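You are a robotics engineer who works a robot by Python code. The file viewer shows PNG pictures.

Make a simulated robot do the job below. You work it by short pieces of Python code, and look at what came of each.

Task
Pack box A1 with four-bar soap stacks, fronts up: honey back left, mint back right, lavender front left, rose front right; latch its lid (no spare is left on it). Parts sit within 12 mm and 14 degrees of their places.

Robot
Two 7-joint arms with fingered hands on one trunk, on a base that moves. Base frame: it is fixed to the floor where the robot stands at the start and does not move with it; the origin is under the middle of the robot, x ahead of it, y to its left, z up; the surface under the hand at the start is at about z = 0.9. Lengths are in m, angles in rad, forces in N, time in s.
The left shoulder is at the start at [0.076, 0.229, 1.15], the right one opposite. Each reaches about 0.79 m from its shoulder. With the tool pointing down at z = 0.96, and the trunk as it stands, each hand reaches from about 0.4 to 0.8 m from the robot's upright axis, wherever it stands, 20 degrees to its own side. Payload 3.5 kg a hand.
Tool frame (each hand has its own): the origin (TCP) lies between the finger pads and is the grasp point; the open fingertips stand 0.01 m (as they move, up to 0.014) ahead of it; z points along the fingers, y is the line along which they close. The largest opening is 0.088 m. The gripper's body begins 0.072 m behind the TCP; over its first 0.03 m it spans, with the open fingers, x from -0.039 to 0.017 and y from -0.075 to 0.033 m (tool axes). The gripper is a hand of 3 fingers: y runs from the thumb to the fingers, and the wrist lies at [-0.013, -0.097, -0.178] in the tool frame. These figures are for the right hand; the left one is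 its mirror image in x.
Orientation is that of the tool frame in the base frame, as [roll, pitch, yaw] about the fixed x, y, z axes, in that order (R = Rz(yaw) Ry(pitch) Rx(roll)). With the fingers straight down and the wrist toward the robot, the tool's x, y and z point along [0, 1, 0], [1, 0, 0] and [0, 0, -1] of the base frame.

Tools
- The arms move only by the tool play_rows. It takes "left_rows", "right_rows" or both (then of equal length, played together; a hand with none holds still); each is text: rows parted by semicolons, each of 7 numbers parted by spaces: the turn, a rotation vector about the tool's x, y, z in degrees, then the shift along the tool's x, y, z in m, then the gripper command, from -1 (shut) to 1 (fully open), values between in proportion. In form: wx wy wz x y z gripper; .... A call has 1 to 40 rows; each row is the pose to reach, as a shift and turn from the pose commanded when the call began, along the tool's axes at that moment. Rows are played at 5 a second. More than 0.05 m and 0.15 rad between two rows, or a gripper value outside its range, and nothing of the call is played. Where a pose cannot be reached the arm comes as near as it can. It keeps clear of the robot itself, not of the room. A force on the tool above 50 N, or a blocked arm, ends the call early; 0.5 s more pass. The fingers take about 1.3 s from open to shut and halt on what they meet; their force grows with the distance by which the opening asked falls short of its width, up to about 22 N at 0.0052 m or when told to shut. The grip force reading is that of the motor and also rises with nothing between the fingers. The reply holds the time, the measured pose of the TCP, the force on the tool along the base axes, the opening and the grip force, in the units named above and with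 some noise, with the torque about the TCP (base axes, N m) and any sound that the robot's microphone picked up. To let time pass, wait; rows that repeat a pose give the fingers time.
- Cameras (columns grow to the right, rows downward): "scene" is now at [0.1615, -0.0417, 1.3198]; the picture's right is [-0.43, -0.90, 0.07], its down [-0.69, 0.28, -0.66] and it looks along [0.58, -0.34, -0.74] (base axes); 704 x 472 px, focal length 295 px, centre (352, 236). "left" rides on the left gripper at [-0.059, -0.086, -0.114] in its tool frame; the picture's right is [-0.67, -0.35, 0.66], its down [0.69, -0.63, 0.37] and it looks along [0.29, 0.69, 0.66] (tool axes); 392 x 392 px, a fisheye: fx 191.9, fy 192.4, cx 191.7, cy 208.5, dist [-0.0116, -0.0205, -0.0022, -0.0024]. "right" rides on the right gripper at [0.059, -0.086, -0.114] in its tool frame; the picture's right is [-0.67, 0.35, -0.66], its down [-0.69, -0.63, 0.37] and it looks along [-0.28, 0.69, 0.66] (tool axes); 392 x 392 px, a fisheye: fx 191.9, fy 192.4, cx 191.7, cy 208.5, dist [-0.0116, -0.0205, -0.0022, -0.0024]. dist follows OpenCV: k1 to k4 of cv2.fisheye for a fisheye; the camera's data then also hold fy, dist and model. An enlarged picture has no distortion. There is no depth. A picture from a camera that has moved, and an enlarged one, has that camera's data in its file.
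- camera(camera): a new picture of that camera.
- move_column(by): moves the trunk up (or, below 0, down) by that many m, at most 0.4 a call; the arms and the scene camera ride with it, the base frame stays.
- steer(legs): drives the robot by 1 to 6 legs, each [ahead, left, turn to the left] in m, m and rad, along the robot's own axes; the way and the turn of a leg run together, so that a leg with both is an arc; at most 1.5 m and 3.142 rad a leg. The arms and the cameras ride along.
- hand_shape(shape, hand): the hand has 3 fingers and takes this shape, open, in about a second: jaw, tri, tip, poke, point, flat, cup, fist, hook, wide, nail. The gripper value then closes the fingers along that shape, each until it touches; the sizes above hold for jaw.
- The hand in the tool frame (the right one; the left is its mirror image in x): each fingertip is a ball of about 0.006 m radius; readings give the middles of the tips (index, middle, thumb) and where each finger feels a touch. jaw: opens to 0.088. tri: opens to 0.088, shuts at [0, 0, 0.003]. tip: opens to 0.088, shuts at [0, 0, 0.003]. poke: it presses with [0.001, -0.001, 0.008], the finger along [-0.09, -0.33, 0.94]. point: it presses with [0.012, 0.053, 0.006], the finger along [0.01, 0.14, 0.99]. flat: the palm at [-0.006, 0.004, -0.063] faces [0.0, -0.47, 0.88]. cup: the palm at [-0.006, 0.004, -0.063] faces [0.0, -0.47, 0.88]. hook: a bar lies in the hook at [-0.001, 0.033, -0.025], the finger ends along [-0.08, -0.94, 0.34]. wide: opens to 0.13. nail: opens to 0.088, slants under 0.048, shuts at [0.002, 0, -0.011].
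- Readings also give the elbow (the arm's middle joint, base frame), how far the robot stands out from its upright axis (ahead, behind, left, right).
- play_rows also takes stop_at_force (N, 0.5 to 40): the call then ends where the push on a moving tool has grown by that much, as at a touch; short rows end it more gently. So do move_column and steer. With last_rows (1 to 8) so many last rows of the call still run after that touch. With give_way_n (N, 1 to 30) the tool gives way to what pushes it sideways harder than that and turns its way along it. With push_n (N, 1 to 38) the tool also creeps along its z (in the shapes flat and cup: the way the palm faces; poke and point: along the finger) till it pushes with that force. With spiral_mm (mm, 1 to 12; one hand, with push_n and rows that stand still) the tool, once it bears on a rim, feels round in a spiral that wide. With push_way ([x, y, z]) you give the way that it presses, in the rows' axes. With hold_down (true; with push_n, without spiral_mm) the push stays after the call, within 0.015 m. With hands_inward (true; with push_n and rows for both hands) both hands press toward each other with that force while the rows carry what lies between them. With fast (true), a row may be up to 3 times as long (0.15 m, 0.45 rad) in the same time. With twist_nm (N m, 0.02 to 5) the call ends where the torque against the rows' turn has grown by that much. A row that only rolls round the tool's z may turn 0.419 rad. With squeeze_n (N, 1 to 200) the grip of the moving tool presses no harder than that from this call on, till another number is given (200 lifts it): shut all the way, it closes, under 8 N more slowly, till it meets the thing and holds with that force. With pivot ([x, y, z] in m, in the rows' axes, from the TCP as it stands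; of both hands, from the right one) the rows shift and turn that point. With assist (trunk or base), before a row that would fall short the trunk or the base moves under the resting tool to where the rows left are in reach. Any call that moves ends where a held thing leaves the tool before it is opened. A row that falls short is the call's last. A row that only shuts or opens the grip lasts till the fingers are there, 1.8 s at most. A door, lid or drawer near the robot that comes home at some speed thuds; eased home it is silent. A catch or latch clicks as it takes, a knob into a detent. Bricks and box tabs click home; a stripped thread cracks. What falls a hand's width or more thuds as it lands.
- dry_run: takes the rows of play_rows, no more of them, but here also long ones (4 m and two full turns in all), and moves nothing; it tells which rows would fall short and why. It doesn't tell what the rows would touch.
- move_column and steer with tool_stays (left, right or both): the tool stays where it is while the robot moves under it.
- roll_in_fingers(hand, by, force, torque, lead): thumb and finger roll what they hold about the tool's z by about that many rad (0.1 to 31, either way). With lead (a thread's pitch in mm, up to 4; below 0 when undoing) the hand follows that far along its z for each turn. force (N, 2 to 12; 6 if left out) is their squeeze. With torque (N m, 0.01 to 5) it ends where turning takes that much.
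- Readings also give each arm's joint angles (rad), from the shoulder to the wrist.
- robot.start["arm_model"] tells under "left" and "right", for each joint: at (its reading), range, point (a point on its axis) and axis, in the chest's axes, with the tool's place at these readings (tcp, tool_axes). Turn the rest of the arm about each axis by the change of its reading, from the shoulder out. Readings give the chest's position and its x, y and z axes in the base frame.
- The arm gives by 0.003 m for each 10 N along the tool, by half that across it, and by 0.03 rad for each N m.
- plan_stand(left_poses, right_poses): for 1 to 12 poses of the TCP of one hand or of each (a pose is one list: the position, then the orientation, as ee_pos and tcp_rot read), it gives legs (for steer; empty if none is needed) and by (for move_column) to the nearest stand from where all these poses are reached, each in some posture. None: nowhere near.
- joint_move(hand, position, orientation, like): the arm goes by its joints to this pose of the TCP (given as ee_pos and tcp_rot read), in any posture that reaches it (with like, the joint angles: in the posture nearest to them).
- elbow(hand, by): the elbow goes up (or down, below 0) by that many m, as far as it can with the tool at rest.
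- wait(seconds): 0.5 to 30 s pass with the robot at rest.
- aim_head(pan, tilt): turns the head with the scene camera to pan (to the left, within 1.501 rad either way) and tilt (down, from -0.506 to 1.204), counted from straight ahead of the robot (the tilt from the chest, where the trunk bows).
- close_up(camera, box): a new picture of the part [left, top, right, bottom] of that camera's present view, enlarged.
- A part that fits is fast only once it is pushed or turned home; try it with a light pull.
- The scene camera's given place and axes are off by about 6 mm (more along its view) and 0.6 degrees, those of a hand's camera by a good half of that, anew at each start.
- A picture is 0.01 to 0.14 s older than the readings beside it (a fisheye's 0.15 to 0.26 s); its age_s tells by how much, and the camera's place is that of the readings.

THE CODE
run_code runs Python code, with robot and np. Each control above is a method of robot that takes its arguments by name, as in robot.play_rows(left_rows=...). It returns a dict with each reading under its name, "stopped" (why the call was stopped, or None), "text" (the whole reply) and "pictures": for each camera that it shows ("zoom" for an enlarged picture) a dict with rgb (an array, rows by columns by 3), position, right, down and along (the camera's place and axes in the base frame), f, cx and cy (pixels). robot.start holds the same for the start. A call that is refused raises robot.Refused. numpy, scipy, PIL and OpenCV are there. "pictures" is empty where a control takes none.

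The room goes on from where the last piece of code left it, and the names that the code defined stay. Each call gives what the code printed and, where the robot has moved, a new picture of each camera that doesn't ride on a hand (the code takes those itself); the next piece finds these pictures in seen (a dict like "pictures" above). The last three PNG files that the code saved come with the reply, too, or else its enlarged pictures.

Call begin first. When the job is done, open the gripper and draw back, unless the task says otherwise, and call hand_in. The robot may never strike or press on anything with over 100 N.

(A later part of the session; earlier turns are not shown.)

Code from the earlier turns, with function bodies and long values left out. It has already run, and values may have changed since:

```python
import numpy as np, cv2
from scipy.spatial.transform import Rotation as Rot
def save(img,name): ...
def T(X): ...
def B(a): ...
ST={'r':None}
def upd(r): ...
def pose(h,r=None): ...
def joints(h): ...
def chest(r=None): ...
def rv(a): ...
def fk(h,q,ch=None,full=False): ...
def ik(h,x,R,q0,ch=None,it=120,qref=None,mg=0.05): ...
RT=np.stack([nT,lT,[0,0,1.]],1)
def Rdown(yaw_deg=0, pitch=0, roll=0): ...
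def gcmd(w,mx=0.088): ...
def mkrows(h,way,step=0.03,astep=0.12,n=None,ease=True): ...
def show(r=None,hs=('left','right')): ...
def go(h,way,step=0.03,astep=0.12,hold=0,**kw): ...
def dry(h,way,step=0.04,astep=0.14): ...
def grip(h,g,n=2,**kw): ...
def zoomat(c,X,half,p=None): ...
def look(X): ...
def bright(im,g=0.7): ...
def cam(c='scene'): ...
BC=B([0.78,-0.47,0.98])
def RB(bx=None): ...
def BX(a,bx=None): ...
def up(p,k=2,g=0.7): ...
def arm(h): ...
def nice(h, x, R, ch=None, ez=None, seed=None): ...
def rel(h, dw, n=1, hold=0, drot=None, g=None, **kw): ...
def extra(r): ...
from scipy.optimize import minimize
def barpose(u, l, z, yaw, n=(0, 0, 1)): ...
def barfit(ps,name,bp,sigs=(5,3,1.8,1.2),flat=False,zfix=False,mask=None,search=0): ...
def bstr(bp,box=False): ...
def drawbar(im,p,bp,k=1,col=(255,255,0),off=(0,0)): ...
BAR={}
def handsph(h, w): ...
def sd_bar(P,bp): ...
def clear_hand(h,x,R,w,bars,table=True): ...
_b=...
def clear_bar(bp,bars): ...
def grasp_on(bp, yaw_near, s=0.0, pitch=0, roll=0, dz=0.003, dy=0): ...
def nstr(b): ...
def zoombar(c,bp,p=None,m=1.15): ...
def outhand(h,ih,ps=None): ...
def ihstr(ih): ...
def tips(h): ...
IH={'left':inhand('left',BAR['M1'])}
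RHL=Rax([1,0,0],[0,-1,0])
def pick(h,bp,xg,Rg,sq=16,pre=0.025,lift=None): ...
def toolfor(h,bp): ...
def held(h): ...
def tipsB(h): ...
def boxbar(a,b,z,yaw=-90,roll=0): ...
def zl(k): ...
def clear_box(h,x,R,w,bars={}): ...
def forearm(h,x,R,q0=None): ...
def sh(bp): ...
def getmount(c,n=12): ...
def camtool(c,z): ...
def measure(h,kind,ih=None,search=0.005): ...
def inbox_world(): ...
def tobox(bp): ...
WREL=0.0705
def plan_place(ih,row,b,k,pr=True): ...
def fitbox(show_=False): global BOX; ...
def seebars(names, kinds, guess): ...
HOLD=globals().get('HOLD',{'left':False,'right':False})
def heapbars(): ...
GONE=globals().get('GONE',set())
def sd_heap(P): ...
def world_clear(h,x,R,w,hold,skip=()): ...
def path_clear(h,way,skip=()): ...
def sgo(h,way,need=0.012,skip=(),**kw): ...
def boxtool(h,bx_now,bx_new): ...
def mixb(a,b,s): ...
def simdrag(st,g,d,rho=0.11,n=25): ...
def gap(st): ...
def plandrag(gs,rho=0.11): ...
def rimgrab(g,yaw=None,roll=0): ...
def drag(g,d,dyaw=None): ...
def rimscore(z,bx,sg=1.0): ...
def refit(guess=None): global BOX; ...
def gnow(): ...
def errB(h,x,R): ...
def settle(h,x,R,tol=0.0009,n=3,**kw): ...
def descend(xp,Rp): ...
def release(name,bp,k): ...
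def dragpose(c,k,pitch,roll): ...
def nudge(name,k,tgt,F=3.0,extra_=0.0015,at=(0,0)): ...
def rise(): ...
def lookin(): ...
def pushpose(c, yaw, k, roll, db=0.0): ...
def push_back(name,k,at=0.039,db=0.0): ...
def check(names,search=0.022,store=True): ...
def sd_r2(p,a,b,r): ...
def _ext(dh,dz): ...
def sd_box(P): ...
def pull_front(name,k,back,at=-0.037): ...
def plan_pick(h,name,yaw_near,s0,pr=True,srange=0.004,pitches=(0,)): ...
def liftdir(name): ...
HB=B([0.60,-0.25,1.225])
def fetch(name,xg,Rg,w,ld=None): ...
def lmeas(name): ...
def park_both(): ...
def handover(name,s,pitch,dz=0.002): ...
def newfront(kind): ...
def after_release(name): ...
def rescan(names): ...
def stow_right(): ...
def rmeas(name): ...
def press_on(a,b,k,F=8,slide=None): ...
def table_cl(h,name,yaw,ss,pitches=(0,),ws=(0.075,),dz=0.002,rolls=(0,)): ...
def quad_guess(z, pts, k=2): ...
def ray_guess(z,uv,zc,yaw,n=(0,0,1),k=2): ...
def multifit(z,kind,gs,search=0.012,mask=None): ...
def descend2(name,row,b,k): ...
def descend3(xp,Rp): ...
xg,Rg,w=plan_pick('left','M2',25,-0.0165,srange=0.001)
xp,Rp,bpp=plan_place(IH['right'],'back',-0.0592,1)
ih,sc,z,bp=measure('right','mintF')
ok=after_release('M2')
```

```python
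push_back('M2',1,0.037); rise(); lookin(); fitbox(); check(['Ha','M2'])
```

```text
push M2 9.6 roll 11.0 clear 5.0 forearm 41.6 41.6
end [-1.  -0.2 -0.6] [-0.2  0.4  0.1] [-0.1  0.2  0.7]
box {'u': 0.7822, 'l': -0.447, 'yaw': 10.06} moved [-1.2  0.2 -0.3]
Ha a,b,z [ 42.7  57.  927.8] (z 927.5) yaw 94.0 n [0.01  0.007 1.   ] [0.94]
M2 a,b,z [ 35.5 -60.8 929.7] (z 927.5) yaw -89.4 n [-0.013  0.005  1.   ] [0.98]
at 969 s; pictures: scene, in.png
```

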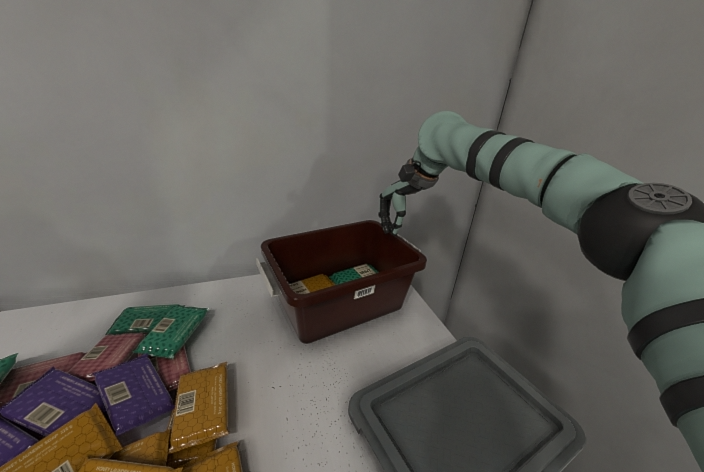

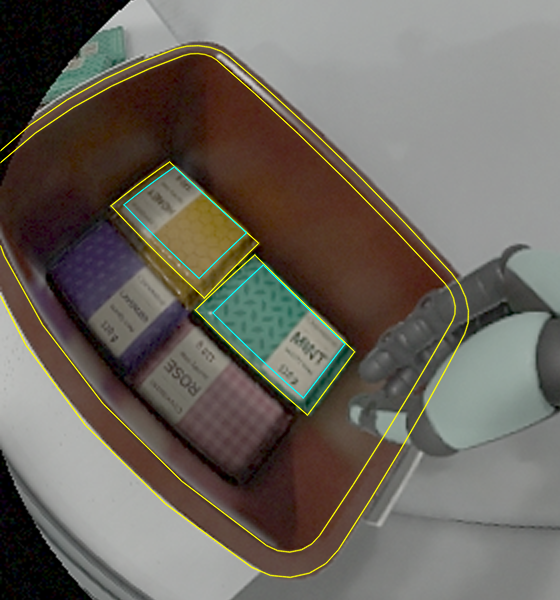

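```python
stow_right(); look(B([0.62,-0.05,0.93])); rescan(['Hb','Hd','L2','M4','L4'])
print('chest',T(chest()[0]).round(3))
table_cl('left','L4',-61,(0.017,0.012,0.006,0,-0.010,-0.016,-0.02),(0,),(0.073,0.079))
print(clear_bar(BAR['L4'],{k:b for k,b in heapbars().items() if k!='L4'})[:4])
z=zoomat('scene',BAR['L4'][0],75); im=up(z,2,0.7)
for n in ['L4','Hb','L2','Hh','M4','R5']: drawbar(im,z,BAR[n],2)
save(im,'a.png')
```

```text
Hb across [-0.4  0.2 -0.2] along -1.5 turn 2.4 [0.85] 
Hd across [-0.  -0.3 -0.1] along -0.7 turn 1.3 [0.9] 
L2 across [-0.4 -0.1 -0.4] along -1.4 turn 0.5 [0.73] 
M4 across [-0.2  0.  -0.2] along -0.9 turn 0.3 [0.95] 
L4 across [-0.3  0.  -0.2] along 0.1 turn 0.2 [0.85] 
chest [ 0.128 -0.248  1.116]
s 0.017 p 0 r 0 w 0.073 [(-6.9, 'R7', 'ftip'), (-5.9, 'Hb', 'thumb')] | shut [(-7.0, 'Hb', 'thumb'), (-5.9, 'R7', 'ftip')]
s 0.017 p 0 r 0 w 0.079 [(-7.7, 'R7', 'ftip'), (-7.3, 'Hb', 'thumb')] | shut [(-7.0, 'Hb', 'thumb'), (-5.9, 'R7', 'ftip')]
s 0.012 p 0 r 0 w 0.073 [(-7.3, 'Hb', 'thumb'), (-6.5, 'R7', 'ftip')] | shut [(-6.9, 'Hb', 'thumb'), (-5.5, 'R7', 'ftip')]
s 0.012 p 0 r 0 w 0.079 [(-7.4, 'R7', 'ftip'), (-7.1, 'Hb', 'thumb')] | shut [(-6.9, 'Hb', 'thumb'), (-5.5, 'R7', 'ftip')]
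s 0.006 p 0 r 0 w 0.073 [(-7.0, 'R7', 'ftip'), (-2.6, 'Hb', 'thumb')] | shut [(-6.0, 'R7', 'ftip'), (-2.6, 'Hb', 'thumb')]
s 0.006 p 0 r 0 w 0.079 [(-7.8, 'R7', 'ftip'), (-3.2, 'Hb', 'thumb')] | shut [(-6.0, 'R7', 'ftip'), (-2.6, 'Hb', 'thumb')]
s 0.000 p 0 r 0 w 0.073 [(-6.5, 'R7', 'ftip'), (3.1, 'Hb', 'thumb')] | shut [(-5.5, 'R7', 'ftip'), (3.3, 'Hb', 'thumb')]
s 0.000 p 0 r 0 w 0.079 [(-7.4, 'R7', 'ftip'), (2.4, 'Hb', 'thumb')] | shut [(-5.5, 'R7', 'ftip'), (3.3, 'Hb', 'thumb')]
s -0.010 p 0 r 0 w 0.073 [(-5.8, 'R7', 'ftip'), (5.0, 'L2', 'ttip')] | shut [(-4.8, 'R7', 'ftip'), (4.4, 'L2', 'ttip')]
s -0.010 p 0 r 0 w 0.079 [(-6.6, 'R7', 'ftip'), (5.6, 'L2', 'ttip')] | shut [(-4.8, 'R7', 'ftip'), (4.4, 'L2', 'ttip')]
s -0.016 p 0 r 0 w 0.073 [(-5.3, 'R7', 'ftip'), (4.4, 'L2', 'ttip')] | shut [(-4.3, 'R7', 'ftip'), (3.8, 'L2', 'ttip')]
s -0.016 p 0 r 0 w 0.079 [(-6.2, 'R7', 'ftip'), (3.2, 'M4', 'middle')] | shut [(-4.3, 'R7', 'ftip'), (3.8, 'L2', 'ttip')]
s -0.020 p 0 r 0 w 0.073 [(-5.0, 'R7', 'ftip'), (3.6, 'M4', 'middle')] | shut [(-4.0, 'R7', 'ftip'), (3.3, 'L2', 'ttip')]
s -0.020 p 0 r 0 w 0.079 [(-5.9, 'R7', 'ftip'), (1.5, 'M4', 'middle')] | shut [(-4.0, 'R7', 'ftip'), (3.3, 'L2', 'ttip')]
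[(-0.4, 'R7'), (0.3, 'L2'), (1.6, 'Hb'), (3.0, 'Hh')]
at 972 s; pictures: scene, scan.png, a.png
```

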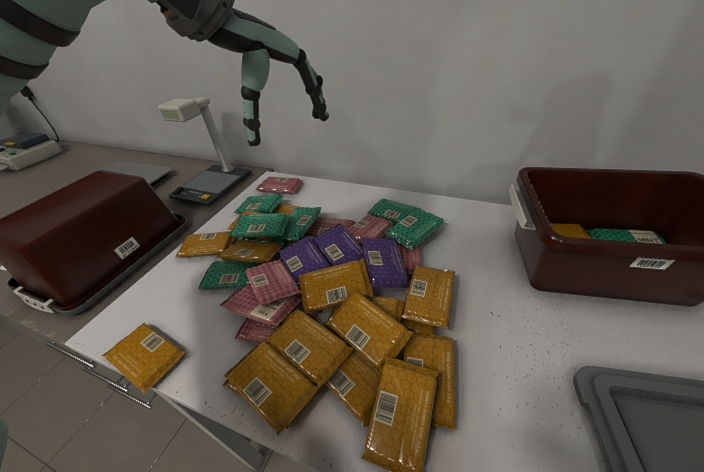

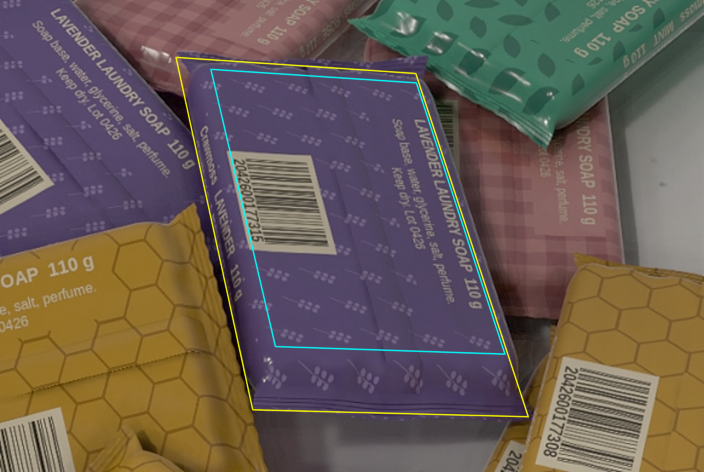

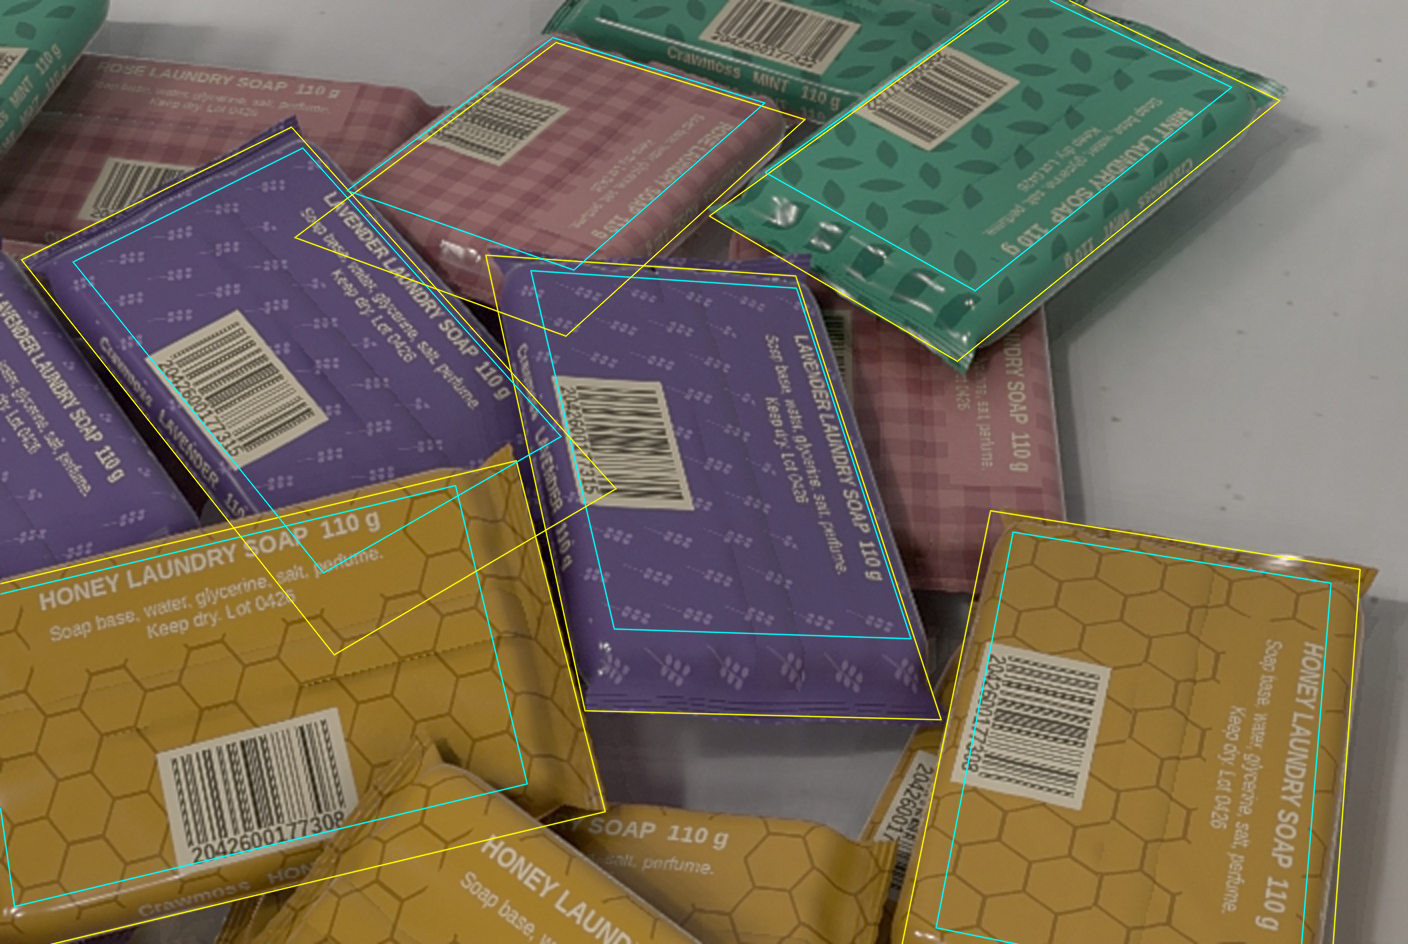

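```python
z=zoomat('scene',BAR['R7'][0],50); 
bp,sc=barfit(z,'roseB',BAR['R7'],search=0.012,flat=True,mask=lambda gx,gy:(gy>0.0)&(gx>-0.01)); print('R7',bstr(bp),sc)
im=up(z,2,0.7); drawbar(im,z,bp,2); drawbar(im,z,BAR['R7'],2,col=(255,0,0)); save(im,'a.png')
for s,pt in((-0.016,9),(-0.016,4),(0.015,4)):
    bp0=boxbar(0,0,1.0); x,R=grasp_on(bp0,10,s,pt,dz=0.0015); ih=(R.T@(bp0[0]-x),R.T@bp0[1]); print(s,pt); plan_place(ih,'front',0.0595,1)
bp=sh(BAR['L4']); oth={k:sh(b) for k,b in heapbars().items() if k!='L4' and np.linalg.norm(b[0]-bp[0])<0.17}
for s in(-0.004,-0.014):
  for ro,dz in((0,0.002),(-4,0.004),(-5,0.004),(5,0.004),(-6,0.004)):
    x,R=grasp_on(bp,-61,s,0,ro,dz=dz); S,L=handsph('left',0.066); P=((S[:,:3]@R.T+x)-bp[0])@bp[1]
    print(s,ro,dz,'ball z thumb %.1f finger %.1f'%(P[0,2]*1000,P[L=='ftip'][0,2]*1000),clear_hand('left',x,R,0.072,oth)[:2],clear_hand('left',x,R,0.066,oth)[:1])
  print(nstr(nice('left',x,R)))
for (u,l,z_,yw) in((0.608,-0.186,0.940,-45),(0.608,-0.186,0.940,-60),(0.74,-0.235,0.909,-70),(0.767,-0.126,0.94,-30),(0.48,0.275,0.909,0)):
    print(u,l,yw,nstr(nice('left',B([u,l,z_+0.003]),Rdown(yw))))
```

```text
R7 c [ 0.708  -0.1176  0.9043] yaw -166.9 n [0. 0. 1.] [0.66]
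-0.016 9
plan a,dz,roll,pitch [-33.4  21.9   1.4  -0. ] min 1.1 [(1.1, 'box', 'thumb'), (1.3, 'box', 'ttip'), (1.4, 'Ha', 'ftip'), (4.1, 'box', 'flange')] forearm (44.1, 0.0001, array([ 0.448, -0.636,  1.138]))
-0.016 4
plan a,dz,roll,pitch [-33.   20.5   0.6  -0. ] min 1.1 [(1.1, 'box', 'thumb'), (1.4, 'Ha', 'ftip'), (1.5, 'box', 'ttip'), (4.1, 'box', 'flange')] forearm (44.6, 0.0001, array([ 0.451, -0.629,  1.143]))
0.015 4
plan a,dz,roll,pitch [-34.2  25.2   7.6  -0. ] min 1.1 [(1.1, 'box', 'ttip'), (1.4, 'Ha', 'ftip'), (3.0, 'box', 'thumb'), (16.6, 'Hc', 'ftip')] forearm (57.0, 0.0, array([ 0.452, -0.629,  1.145]))
-0.004 0 0.002 ball z thumb -1.0 finger -1.2 [(-6.1, 'R7', 'ftip'), (5.6, 'L2', 'ttip')] [(-5.2, 'R7', 'ftip')]
-0.004 -4 0.004 ball z thumb -1.7 finger 3.5 [(-1.1, 'R7', 'ftip'), (4.3, 'L2', 'ttip')] [(-0.5, 'R7', 'ftip')]
-0.004 -5 0.004 ball z thumb -2.4 finger 4.2 [(-0.4, 'R7', 'ftip'), (3.5, 'L2', 'ttip')] [(0.2, 'R7', 'ftip')]
-0.004 5 0.004 ball z thumb 4.4 finger -2.6 [(-7.8, 'R7', 'ftip'), (7.6, 'Hb', 'ttip')] [(-6.8, 'R7', 'ftip')]
-0.004 -6 0.004 ball z thumb -3.0 finger 4.9 [(0.4, 'R7', 'ftip'), (2.7, 'L2', 'ttip')] [(1.0, 'R7', 'ftip')]
[ 1.37  1.02 -0.99  1.69  1.91 -1.43  0.26] elbow [0.43 0.17 1.1 ] mg 0.95
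-0.014 0 0.002 ball z thumb -1.0 finger -1.2 [(-5.3, 'R7', 'ftip'), (4.5, 'L2', 'ttip')] [(-4.5, 'R7', 'ftip')]
-0.014 -4 0.004 ball z thumb -1.7 finger 3.5 [(-0.4, 'R7', 'ftip'), (3.2, 'L2', 'ttip')] [(0.3, 'R7', 'ftip')]
-0.014 -5 0.004 ball z thumb -2.4 finger 4.2 [(0.4, 'R7', 'ftip'), (2.4, 'L2', 'ttip')] [(1.0, 'R7', 'ftip')]
-0.014 5 0.004 ball z thumb 4.4 finger -2.6 [(-7.1, 'R7', 'ftip'), (5.5, 'M4', 'middle')] [(-6.0, 'R7', 'ftip')]
-0.014 -6 0.004 ball z thumb -3.0 finger 4.9 [(1.2, 'R7', 'ftip'), (1.6, 'L2', 'ttip')] [(1.4, 'L2', 'ttip')]
[ 1.37  1.01 -0.99  1.65  1.92 -1.44  0.23] elbow [0.43 0.17 1.1 ] mg 0.94
0.608 -0.186 -45 [ 1.41  0.96 -1.07  1.96  1.55 -1.28  0.92] elbow [0.44 0.16 1.1 ] mg 0.75
0.608 -0.186 -60 [ 1.36  0.95 -1.    1.88  1.73 -1.25  0.5 ] elbow [0.44 0.16 1.09] mg 0.84
0.74 -0.235 -70 [ 1.47  0.47 -0.91  0.95  1.93 -1.34 -0.21] elbow [0.48 0.02 1.07] mg 0.87
0.767 -0.126 -30 [ 1.49  0.8  -1.08  1.28  1.62 -1.2   0.61] elbow [0.46 0.11 1.1 ] mg 1.21
0.48 0.275 0 [ 1.25  2.2  -1.62  2.03  1.88 -0.42  0.16] elbow [0.14 0.27 1.24] mg 0.36
at 972 s; pictures: a.png
```

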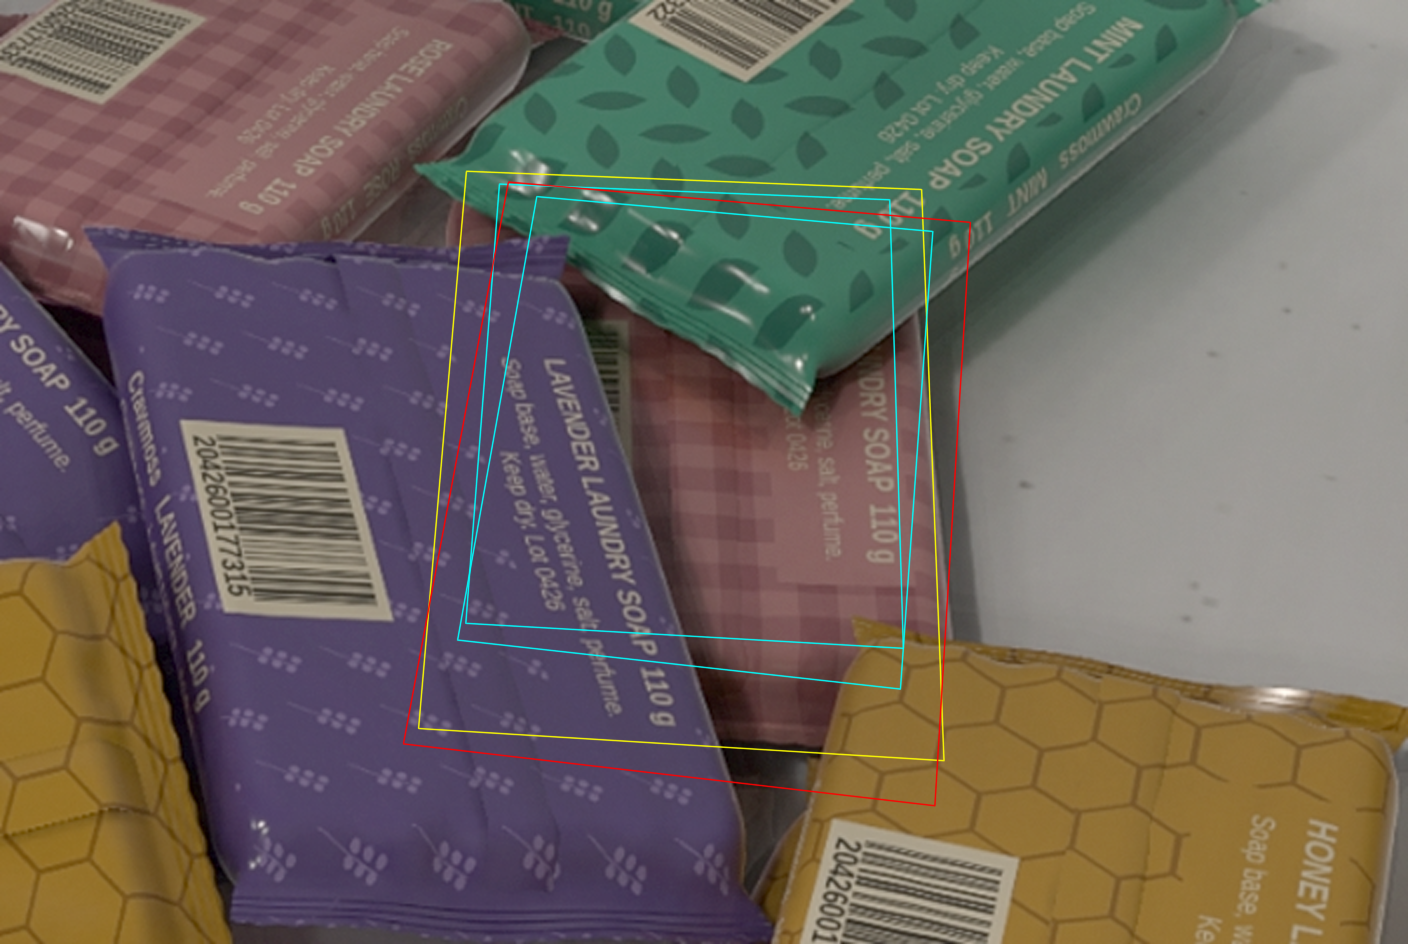

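```python
BAR['R7']=barpose(0.705,-0.1175,0.908,-167)
def approach(h,xg,Rg,w):
    xa=xg-Rg[:,2]*0.06; za=max(xa[2],1.04)
    sgo(h,[(np.r_[xa[:2],max(za+0.04,1.10)],Rg,gcmd(w)),(np.r_[xa[:2],za],Rg,None)],need=0.012,hold=1)
    q,e=ik(h,xg,Rg,joints(h)); P=fk(h,q,full=True)[2]; print('elbow',T(P[3]).round(3),'e',round(e,4))
    if P[3][2]<1.05: r=upd(robot.elbow(hand=h,by=0.06)); extra(r); arm(h)
    t=dry(h,[(xa,None,None),(xg,None,None)],step=0.02); assert t.startswith('every'),t[:200]
    go(h,(xa,Rg,None),step=0.015)
bp=sh(BAR['L4']); xg,Rg=grasp_on(bp,-61,-0.005,0,-3.5,dz=0.0032,dy=0.0)
approach('left',xg,Rg,0.074)
ok=pick('left',bp,xg,Rg,sq=16,pre=0.03); print(ok)
t=np.array(ST['r']['left_fingertips']); c=IH['left'][0].copy(); c[1]=((t[0,1]+t[1,1])/2+t[2,1])/2; IH['left']=(c,IH['left'][1]); print('geom',ihstr(IH['left']))
if ok: lmeas('L4')
save(up(cam('left'),2,0.6),'l.png')
```

```text
elbow [0.432 0.162 1.08 ] e 0.0
err (tool) [-0.9  0.9  0.1]
err (tool) [-0.5 -1.7 -1.3]
left tips [[-5.0, 37.2, 3.5], [10.0, 37.2, 3.2], [-0.3, -39.0, 2.8]] touch [[-5.0, 34.1, 4.2], [8.5, 32.7, 2.8], [0.9, -34.6, 3.0]] op 0.0668 gf 15.7
True
geom c(mm) [-4.5 -0.9  4.5] X [-1.    -0.    -0.001] Z [ 0.001  0.061 -0.998]
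left holds c(mm) [-6.2 -1.3  4.4] X [-0.999  0.043  0.   ] Z [ 0.002  0.058 -0.998] [0.83]
at 982 s; pictures: scene, l.png
```

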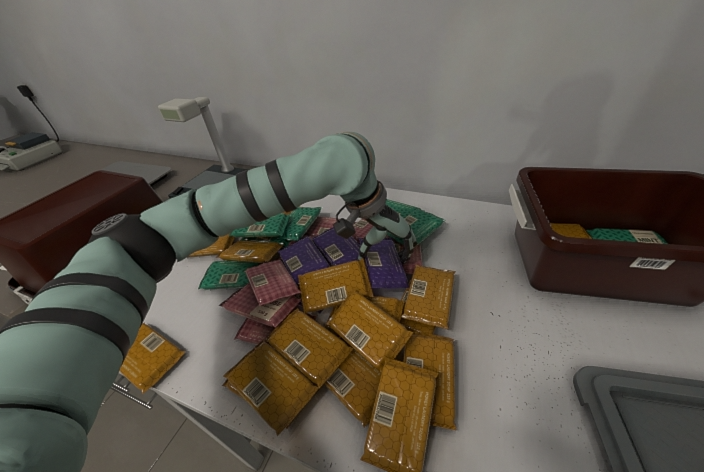

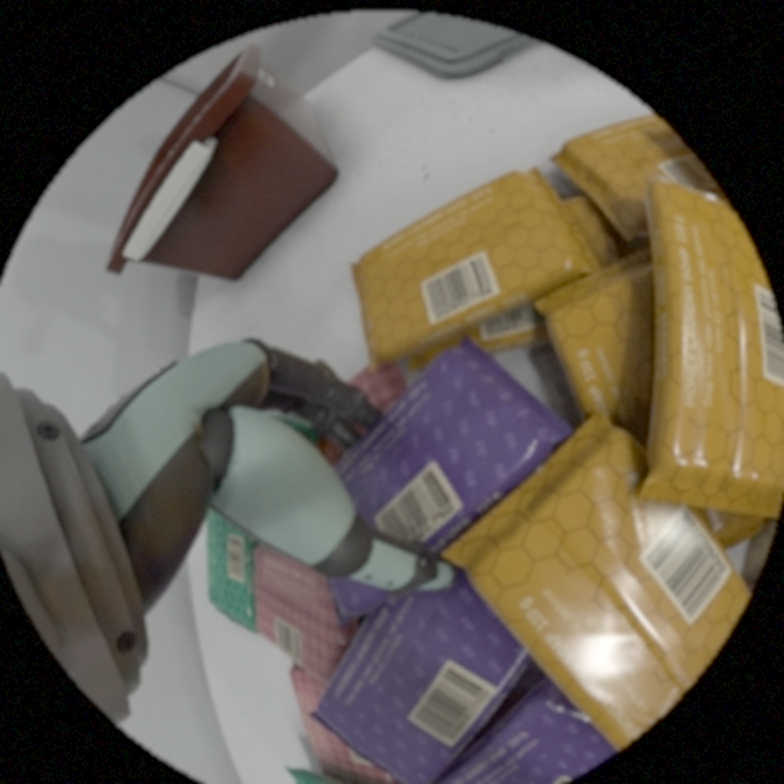

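```python
ld=liftdir('L4'); r=rel('left',ld*0.02,n=7,stop_at_force=5); print(ST['r']['left_contact_force']); GONE.add('L4'); HOLD['left']=True
lmeas('L4'); tips('left'); upd(robot.wait(seconds=1.5)); lmeas('L4'); tips('left'); save(up(cam('left'),2,0.6),'l.png')
```

```text
lift [ 0.07 -0.28  0.96] (0.6, 'Hh')
[0.4, -0.4, -1.7]
left holds c(mm) [-6.5 -1.5  4.6] X [-0.999  0.046  0.021] Z [-0.018  0.059 -0.998] [0.84]
left tips [[-4.9, 37.3, 3.5], [10.0, 37.2, 3.2], [-1.2, -39.7, 3.7]] touch [[-3.9, 34.1, 3.7], [9.4, 33.0, 3.6], [-0.7, -35.8, 2.7]] op 0.0661 gf 15.8
left holds c(mm) [-6.5 -1.6  4.6] X [-0.999  0.045  0.021] Z [-0.018  0.059 -0.998] [0.83]
left tips [[-4.9, 37.3, 3.5], [10.0, 37.2, 3.2], [-1.2, -39.7, 3.7]] touch [[-4.4, 33.9, 4.8], [8.6, 33.0, 2.9], [-1.6, -36.2, 2.2]] op 0.0661 gf 15.8
at 985 s; pictures: scene, l.png
```

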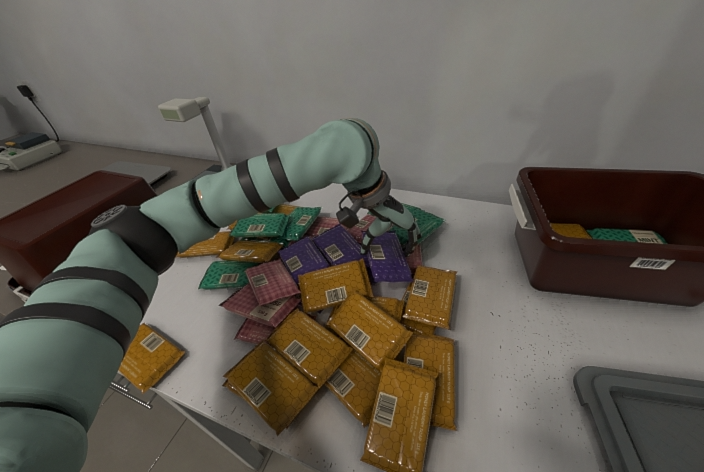

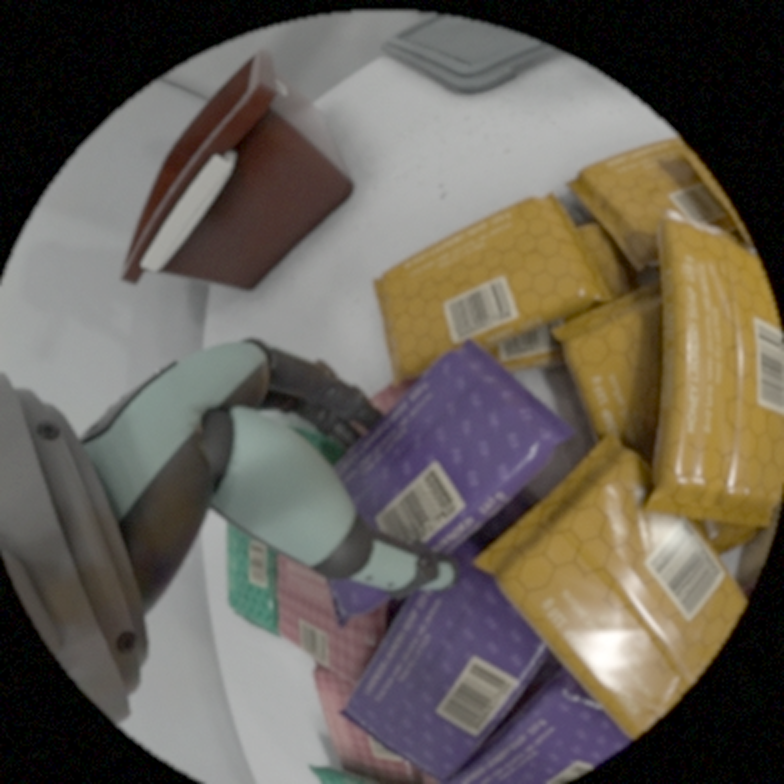

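```python
tg=barpose(0.613,-0.187,0.9395,-170); tgs=sh(tg)
x1,R1=toolfor('left',tgs); oth={k:sh(b) for k,b in heapbars().items() if np.linalg.norm(b[0]-tg[0])<0.2}
print(clear_hand('left',x1,R1,0.079,oth)[:3],clear_bar(tgs,oth)[:3],nstr(nice('left',x1,R1)))
x2,R2=grasp_on(tgs,-80,0.016,0,dz=0.002); print(clear_hand('left',x2,R2,0.079,oth)[:3],nstr(nice('left',x2,R2)))
x,R=pose('left'); way=[(x+[0,0,0.012],None,None),(np.r_[x1[:2],x[2]+0.012],R1,None)]
print(T(x),T(x1),dry('left',way+[(x1,R1,None)]), path_clear('left',way,skip=('heap',)))
# bar clearance along the way
xp_,Rp_=way[0][0],R
for s in np.linspace(0,1,6):
    xx=xp_+(way[1][0]-xp_)*s; RR=R@rv(Rot.from_matrix(R.T@R1).as_rotvec()*s); print(round(s,1),clear_bar(outhand('left',IH['left'],(xx,RR)),oth)[0],clear_hand('left',xx,RR,0.066,oth)[0])
```

```text
[(7.1, 'Hh', 'ttip'), (31.7, 'table', 'ttip'), (41.9, 'R7', 'ttip')] [(-0.3, 'Hh'), (16.9, 'R7'), (27.7, 'Hd')] [ 1.26  0.82 -0.81  1.64  2.07 -1.43 -0.07] elbow [0.44 0.14 1.05] mg 0.79
[(6.9, 'Hh', 'ttip'), (31.0, 'table', 'ftip'), (41.6, 'Hb', 'ttip')] [ 1.3   0.87 -0.88  1.77  1.99 -1.38  0.07] elbow [0.44 0.14 1.06] mg 0.87
[ 0.6524 -0.0976  0.9561] [ 0.6202 -0.1871  0.9451] every row is in reach
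left fingertips at the last pose, as now bent (base frame): [[0.484, -0.448, 0.945], [0.498, -0.452, 0.945], [0.508, -0.376, 0.941]] (0.03433022024416519, 'table', 'bar')
0.0 (11.8, 'Hb') (17.8, 'Hb', 'ttip')
0.2 (13.1, 'Hh') (14.5, 'Hb', 'ttip')
0.4 (15.9, 'Hh') (18.9, 'Hh', 'ftip')
0.6 (18.5, 'Hh') (21.3, 'Hh', 'ftip')
0.8 (21.1, 'Hh') (23.6, 'Hh', 'ftip')
1.0 (22.7, 'Hh') (24.8, 'Hh', 'ttip')
at 985 s; pictures: scene
```

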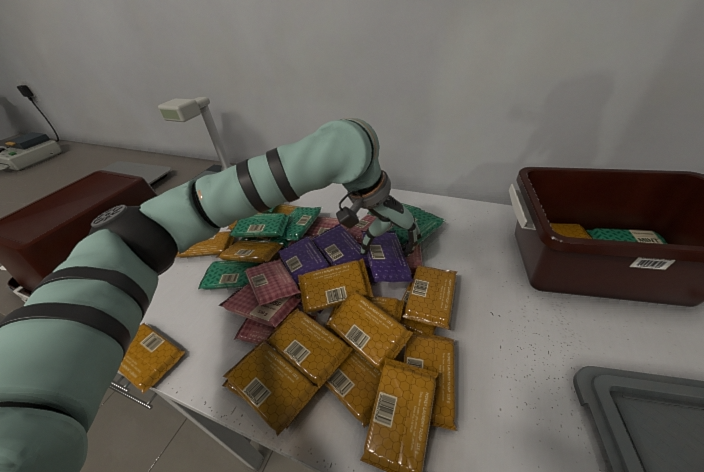

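```python
tg=barpose(0.607,-0.186,0.9395,-171); tgs=sh(tg); x1,R1=toolfor('left',tgs); x,R=pose('left')
go('left',[(x+[0,0,0.012],None,None),(np.r_[x1[:2],x[2]+0.008],R1,None)],step=0.012,astep=0.05,hold=1); assert held('left'); lmeas('L4')
x1,R1=toolfor('left',tgs); go('left',(x1+[0,0,0.01],R1,None),step=0.006,hold=1); settle('left',x1+[0,0,0.01],R1,tol=0.0012)
r=go('left',(x1-[0,0,0.002],R1,None),step=0.002,stop_at_force=2.0); print('stop err',((pose('left')[0]-x1)@RT*1000).round(1))
bnow=outhand('left',IH['left']); print(bstr(bnow))
grip('left',gcmd(0.080),n=2); HOLD['left']=False; GONE.discard('L4')
rel('left',[0,0,0.03],n=4,hold=1)
c=T(bnow[0]); Rb=RT.T@bnow[1]; g=barpose(c[0],c[1],0.9395,np.degrees(np.arctan2(Rb[1,0],Rb[0,0])))
z=zoombar('scene',g,m=1.3); bp,sc=barfit(z,'lavB',g,search=0.008); print(bstr(bp),sc); save(drawbar(bright(z['rgb']).copy(),z,bp),'a.png')
z=zoombar('left',g,m=1.3); bp2,sc=barfit(z,'lavB',g,search=0.008); print(bstr(bp2),sc); save(drawbar(bright(z['rgb']).copy(),z,bp2),'b.png')
```

```text
left holds c(mm) [-6.3 -1.7  4.8] X [-0.999  0.04   0.026] Z [-0.023  0.058 -0.998] [0.88]
STOPPED: stopped in row 7 (left hand): the force on the tool changed by as much as was asked; the commanded pose now li
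stop err [-0.4  1.9 -0.2]
c [ 0.6071 -0.1839  0.9403] yaw -170.7 n [0.002 0.001 1.   ]
c [ 0.6062 -0.1849  0.9398] yaw -169.7 n [ 0.006 -0.007  1.   ] [0.85]
c [ 0.6088 -0.1824  0.9425] yaw -170.0 n [0.008 0.002 1.   ] [0.69]
at 995 s; pictures: scene, a.png, b.png
```

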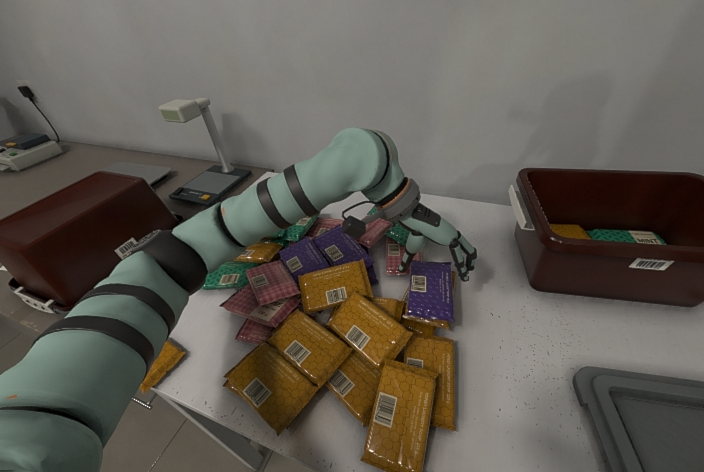

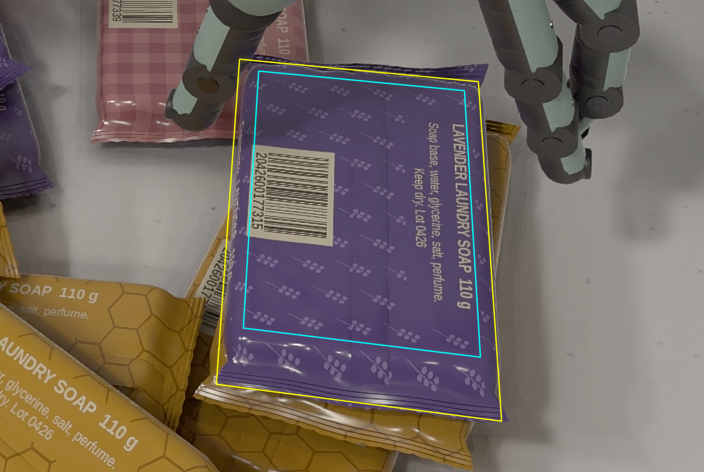

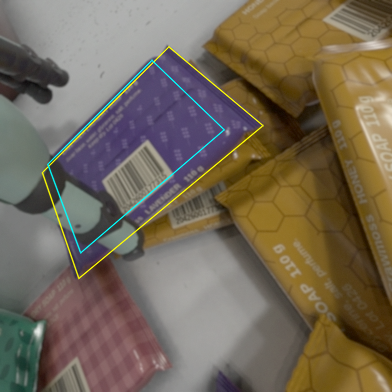

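```python
BAR['L4']=bp
xg,Rg,w=plan_pick('left','L4',-80,0.016,srange=0.0005)
def fetch_here(name,xg,Rg,w,ld=None):
    h='left'; ok=pick(h,sh(BAR[name]),xg,Rg,sq=SQL,pre=0.028)
    if not ok: print('PICK FAILED'); return False
    t=np.array(ST['r'][h+'_fingertips']); c=IH[h][0].copy(); c[1]=((t[0,1]+t[1,1])/2+t[2,1])/2; IH[h]=(c,IH[h][1]); print('geom',ihstr(IH[h]))
    ld=liftdir(name) if ld is None else ld
    r=rel(h,ld*0.024,n=8,stop_at_force=5); print('F',ST['r'][h+'_contact_force'])
    GONE.add(name); HOLD[h]=True
    if r['stopped']: return False
    lmeas(name); tips(h)
    if abs(IH[h][1][2,0])>0.2 or IH[h][0][2]>0.007: print('SAGS'); return False
    rel(h,[0,0,0.04],n=6,hold=1); return held(h)
ok=fetch_here('L4',xg,Rg,w); print(ok); show(); arm('left')
x,R=pose('left'); xl=HB-RHL@IH['left'][0]; way=[(np.r_[x[:2],1.08],None,None),(xl,RHL,None)]
print(len(mkrows('left',way,0.02,0.08)),dry('left',way))
```

```text
L4 s 0.016 pitch 0 dz 0.0020 w 0.079 dy 0.000 (4.6, 'Hh', 'ftip') cloud 9.9 (0) | [ 1.29  0.89 -0.89  1.8   1.99 -1.38  0.1 ] elbow [0.44 0.15 1.07] mg 0.87
err (tool) [-1.1  0.9  0.5]
err (tool) [-1.3 -1.   0.3]
left tips [[-5.0, 37.6, 2.7], [9.8, 37.3, 3.8], [-0.5, -39.2, 2.2]] touch [[-5.1, 33.6, 2.2], [9.4, 34.4, 2.8], [-0.9, -34.8, 2.9]] op 0.065 gf 18.2
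geom c(mm) [17.2 -0.9  1.6] X [-1.     0.001 -0.002] Z [ 0.002 -0.004 -1.   ]
lift [ 0.01 -0.01  1.  ] (3.6, 'Hh')
F [-0.1, 0.3, -1.5]
left holds c(mm) [16.7 -1.9  2.7] X [-1.    -0.011 -0.022] Z [ 0.022  0.001 -1.   ] [0.83]
left tips [[-4.6, 36.5, 3.8], [9.8, 37.3, 3.8], [0.5, -39.6, 3.6]] touch [[-5.1, 33.5, 4.7], [10.3, 32.6, 2.7], [-0.2, -36.0, 3.0]] op 0.0636 gf 18.1
True
l T [ 0.5912 -0.1865  1.0085] y [ 0.178 -0.984 -0.012] z [-0.006  0.011 -1.   ] F [ 0.1  0.4 -0.7] op 0.0636 gf 18.3
r T [ 0.6182 -0.4993  1.1711] y [ 0.983  0.182 -0.002] z [-0.065  0.336 -0.94 ] F [-0.2 -0.4 -0.1] op 0.0788 gf 0.0
left q [ 1.38  0.89 -0.78  1.79  2.12 -1.55  0.21] elbow [0.446 0.14  1.096] wrist [ 0.585 -0.089  1.187]
29 every row is in reach
left fingertips at the last pose, as now bent (base frame): [[0.491, -0.479, 1.246], [0.492, -0.479, 1.231], [0.422, -0.449, 1.241]]
at 1006 s; pictures: scene, 1567_zoom.png
```

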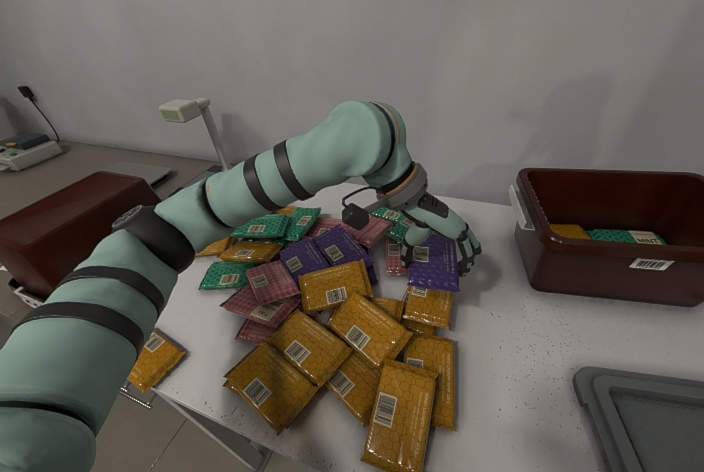

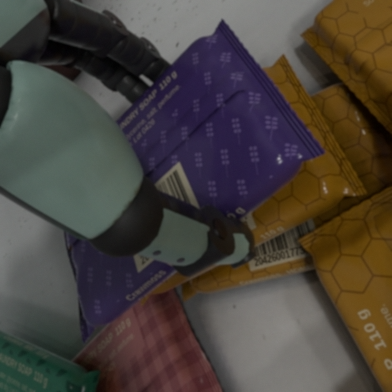

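```python
present('L4',0.0145,4); handover('L4',0.0145,4,dz=0.0015); rmeas('L4'); park_both(); rmeas('L4'); look(BC); im=fitbox()
def plan_place(ih,row,b,k,pr=True,at=None):
    yaw=-90 if ih[1][0,0]<0 else 90
    bars=inbox_world(); S,L=handsph('right',WREL)
    at=(0.037 if row=='back' else -0.036) if at is None else at
    q0=np.array([1.7,0.8,-1.3,1.1,1.5,-1.2,1.1]); big=np.isin(L,['flange','cam','wrist','palm'])
    bars={n:q for n,q in bars.items() if q[0][2]>zl(k)-0.02}
    def ev(v):
        a,dz,roll,pit=v[0]/1000,v[1]/1000,v[2],v[3]
        Rb=RB()@rv([0,np.radians(roll),0])@rv([np.radians(pit),0,0])@rv([0,0,np.radians(yaw)]); c=BX([a,b,zl(k)+dz])
        R=Rb@ih[1].T; x=c-R@ih[0]; P=S[:,:3]@R.T+x; Pb=_b@Rb.T+c
        db=sd_box(P)-S[:,3]; db=db-big*0.003
        dd=[db.min()]+[(sd_bar(P,q)-S[:,3]).min()+(0.0008 if row=='back' else -0.0003) for q in bars.values()]
        dd.append(sd_box(Pb).min()-0.0003)
        dd+=[sd_bar(Pb[:-18],q).min()-0.0003 for q in bars.values()]
        return x,R,(c,Rb),np.array(dd)*1000
    def cost(v):
        x,R,bp,dd=ev(v)
        return 3*np.maximum((2.0 if row=='back' else 1.1)-dd,0).sum()+0.35*abs(v[0]-at*1000)+0.25*v[1]+0.12*abs(v[2])+0.02*v[2]**2*0.2+0.25*abs(v[3])+3*max(0,-v[2])
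    v0s=[[20,5,4,0.],[26,6,1,0.]] if row=='back' else [[-31,24,8,0.],[-33,21,2,0.],[-34,23,4,1.]]
    ss=[minimize(cost,np.array(v0),method='Nelder-Mead',options=dict(initial_simplex=np.vstack([v0,np.array(v0)+np.eye(4)*3]),xatol=0.1,fatol=0.01)) for v0 in v0s]
    s=min(ss,key=lambda s:s.fun); x,R,bp,dd=ev(s.x)
    if pr: print('plan a,dz,roll,pitch',s.x.round(1),'min',dd.min().round(1),clear_box('right',x,R,WREL,bars)[:4],'forearm',forearm('right',x,R,q0))
    return x,R,bp
xp,Rp,bpp=descend2('L4','front',0.0595,1)
```

```text
left holds c(mm) [16.6 -2.   2.6] X [-1.    -0.01  -0.025] Z [ 0.025  0.002 -0.999] [0.83]
left q [ 1.32  1.01 -0.59  2.11  1.1  -0.72  2.46] elbow [0.423 0.179 1.101] wrist [ 0.503 -0.067  1.231]
left holds c(mm) [17.2 -1.6  2.4] X [-0.999 -0.025  0.005] Z [-0.005  0.003 -1.   ] [0.83]
finger gap 5.5
err [ 0.7 -0.   1. ]
right tips [[4.4, 37.6, 3.8], [-8.3, 38.3, 3.0], [-1.1, -38.4, 2.7]] touch [[4.2, 34.5, 3.7], [-8.7, 34.0, 3.3], [0.6, -33.9, 2.3]] op 0.0673 gf 18.8
right holds c(mm) [14.6  1.1  0.7] X [0.994 0.028 0.109] Z [ 0.109  0.007 -0.994] [0.91] tips mid y 0.1
right holds c(mm) [14.5  1.1  1.1] X [0.992 0.018 0.128] Z [ 0.128  0.01  -0.992] [0.95] tips mid y 0.0
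box {'u': 0.7834, 'l': -0.4473, 'yaw': 10.05} moved [ 1.2 -0.3 -0. ]
right holds c(mm) [14.6  1.   1.3] X [0.987 0.017 0.162] Z [ 0.162  0.012 -0.986] [0.95] tips mid y 0.0
plan a,dz,roll,pitch [-32.7  24.4   2.3  -0.1] min 1.1 [(1.1, 'box', 'thumb'), (1.2, 'box', 'ttip'), (1.4, 'Ha', 'ftip'), (4.1, 'box', 'flange')] forearm (43.9, 0.0001, array([ 0.438, -0.65 ,  1.136]))
at 1039 s; pictures: scene, 1604_zoom.png, 1608_zoom.png, 1613_zoom.png
```

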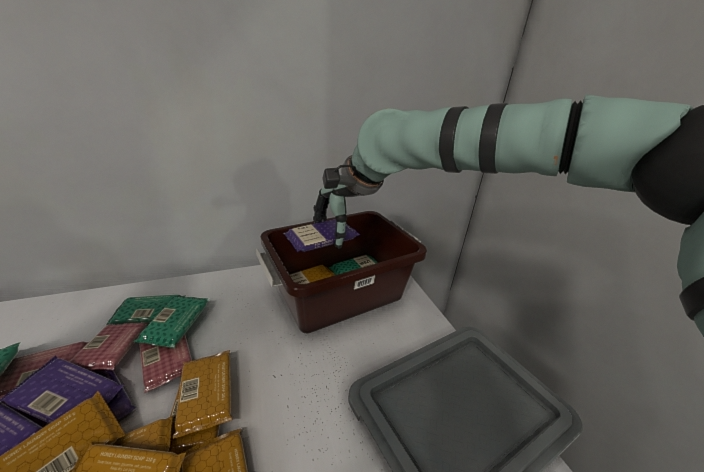

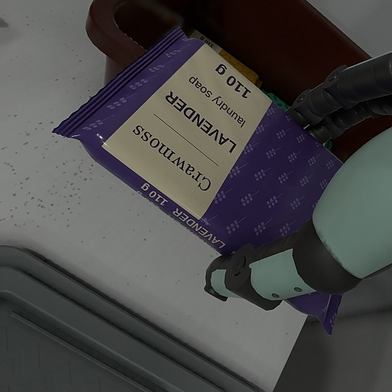

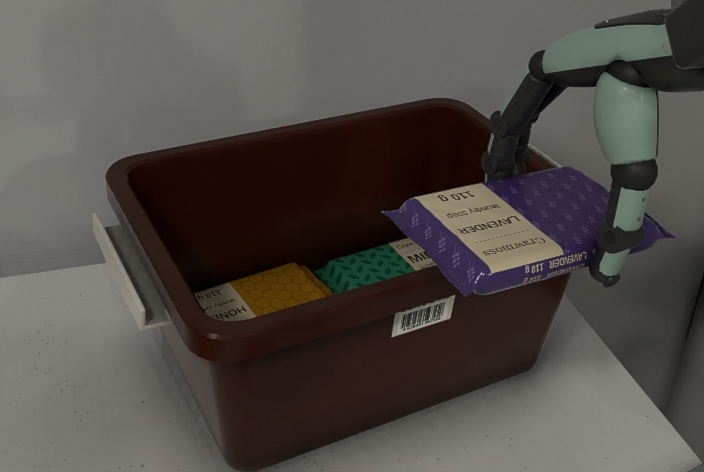

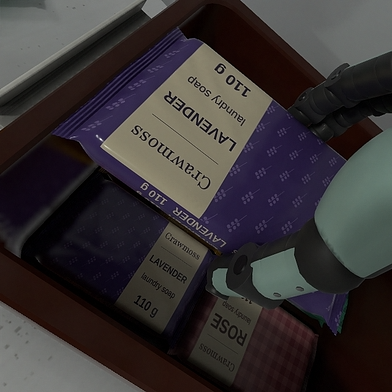

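```python
descend3(xp,Rp)
ih,sc,z,bp=measure('right','lavF'); print(ihstr(ih),sc,bstr(bp,True))
release('L4',bpp,1); ok=after_release('L4'); print(ok)
rise(); lookin(); fitbox(); check(['Ha','M2','L4'])
```

```text
forearm (43.9, 0.0002, array([ 0.438, -0.606,  1.245]))
at release [ 0.4 -1.1 -0.7] [-0.2  0.3 -0. ] [-0.5  1.4  0.4] forearm (43.5, 0.0001, array([ 0.439, -0.607,  1.243]))
c(mm) [14.5  0.7  2.3] X [0.969 0.005 0.247] Z [ 0.247  0.005 -0.969] [0.72] c [-0.0326  0.0577  0.9505] yaw 90.9 n [0.037 0.094 0.995]
right tips [[5.2, 40.6, 4.2], [-8.5, 40.0, 3.7], [0.7, -40.4, 2.5]] touch [] op 0.069 gf 0.1
landed [-34.3  56.9 928.3] yaw 90.4 [-0.001  0.031  1.   ] [0.59]
False
box {'u': 0.7825, 'l': -0.4472, 'yaw': 10.04} moved [-0.9  0.1 -0. ]
Ha a,b,z [ 44.   57.7 926.4] (z 927.5) yaw 93.9 n [0.012 0.007 1.   ] [0.94]
M2 a,b,z [ 36.7 -60.  928.2] (z 927.5) yaw -89.5 n [-0.011  0.004  1.   ] [0.98]
L4 a,b,z [-30.7  58.7 925.4] (z 927.5) yaw 90.2 n [-0.004  0.032  0.999] [0.92]
at 1059 s; pictures: scene, in.png
```

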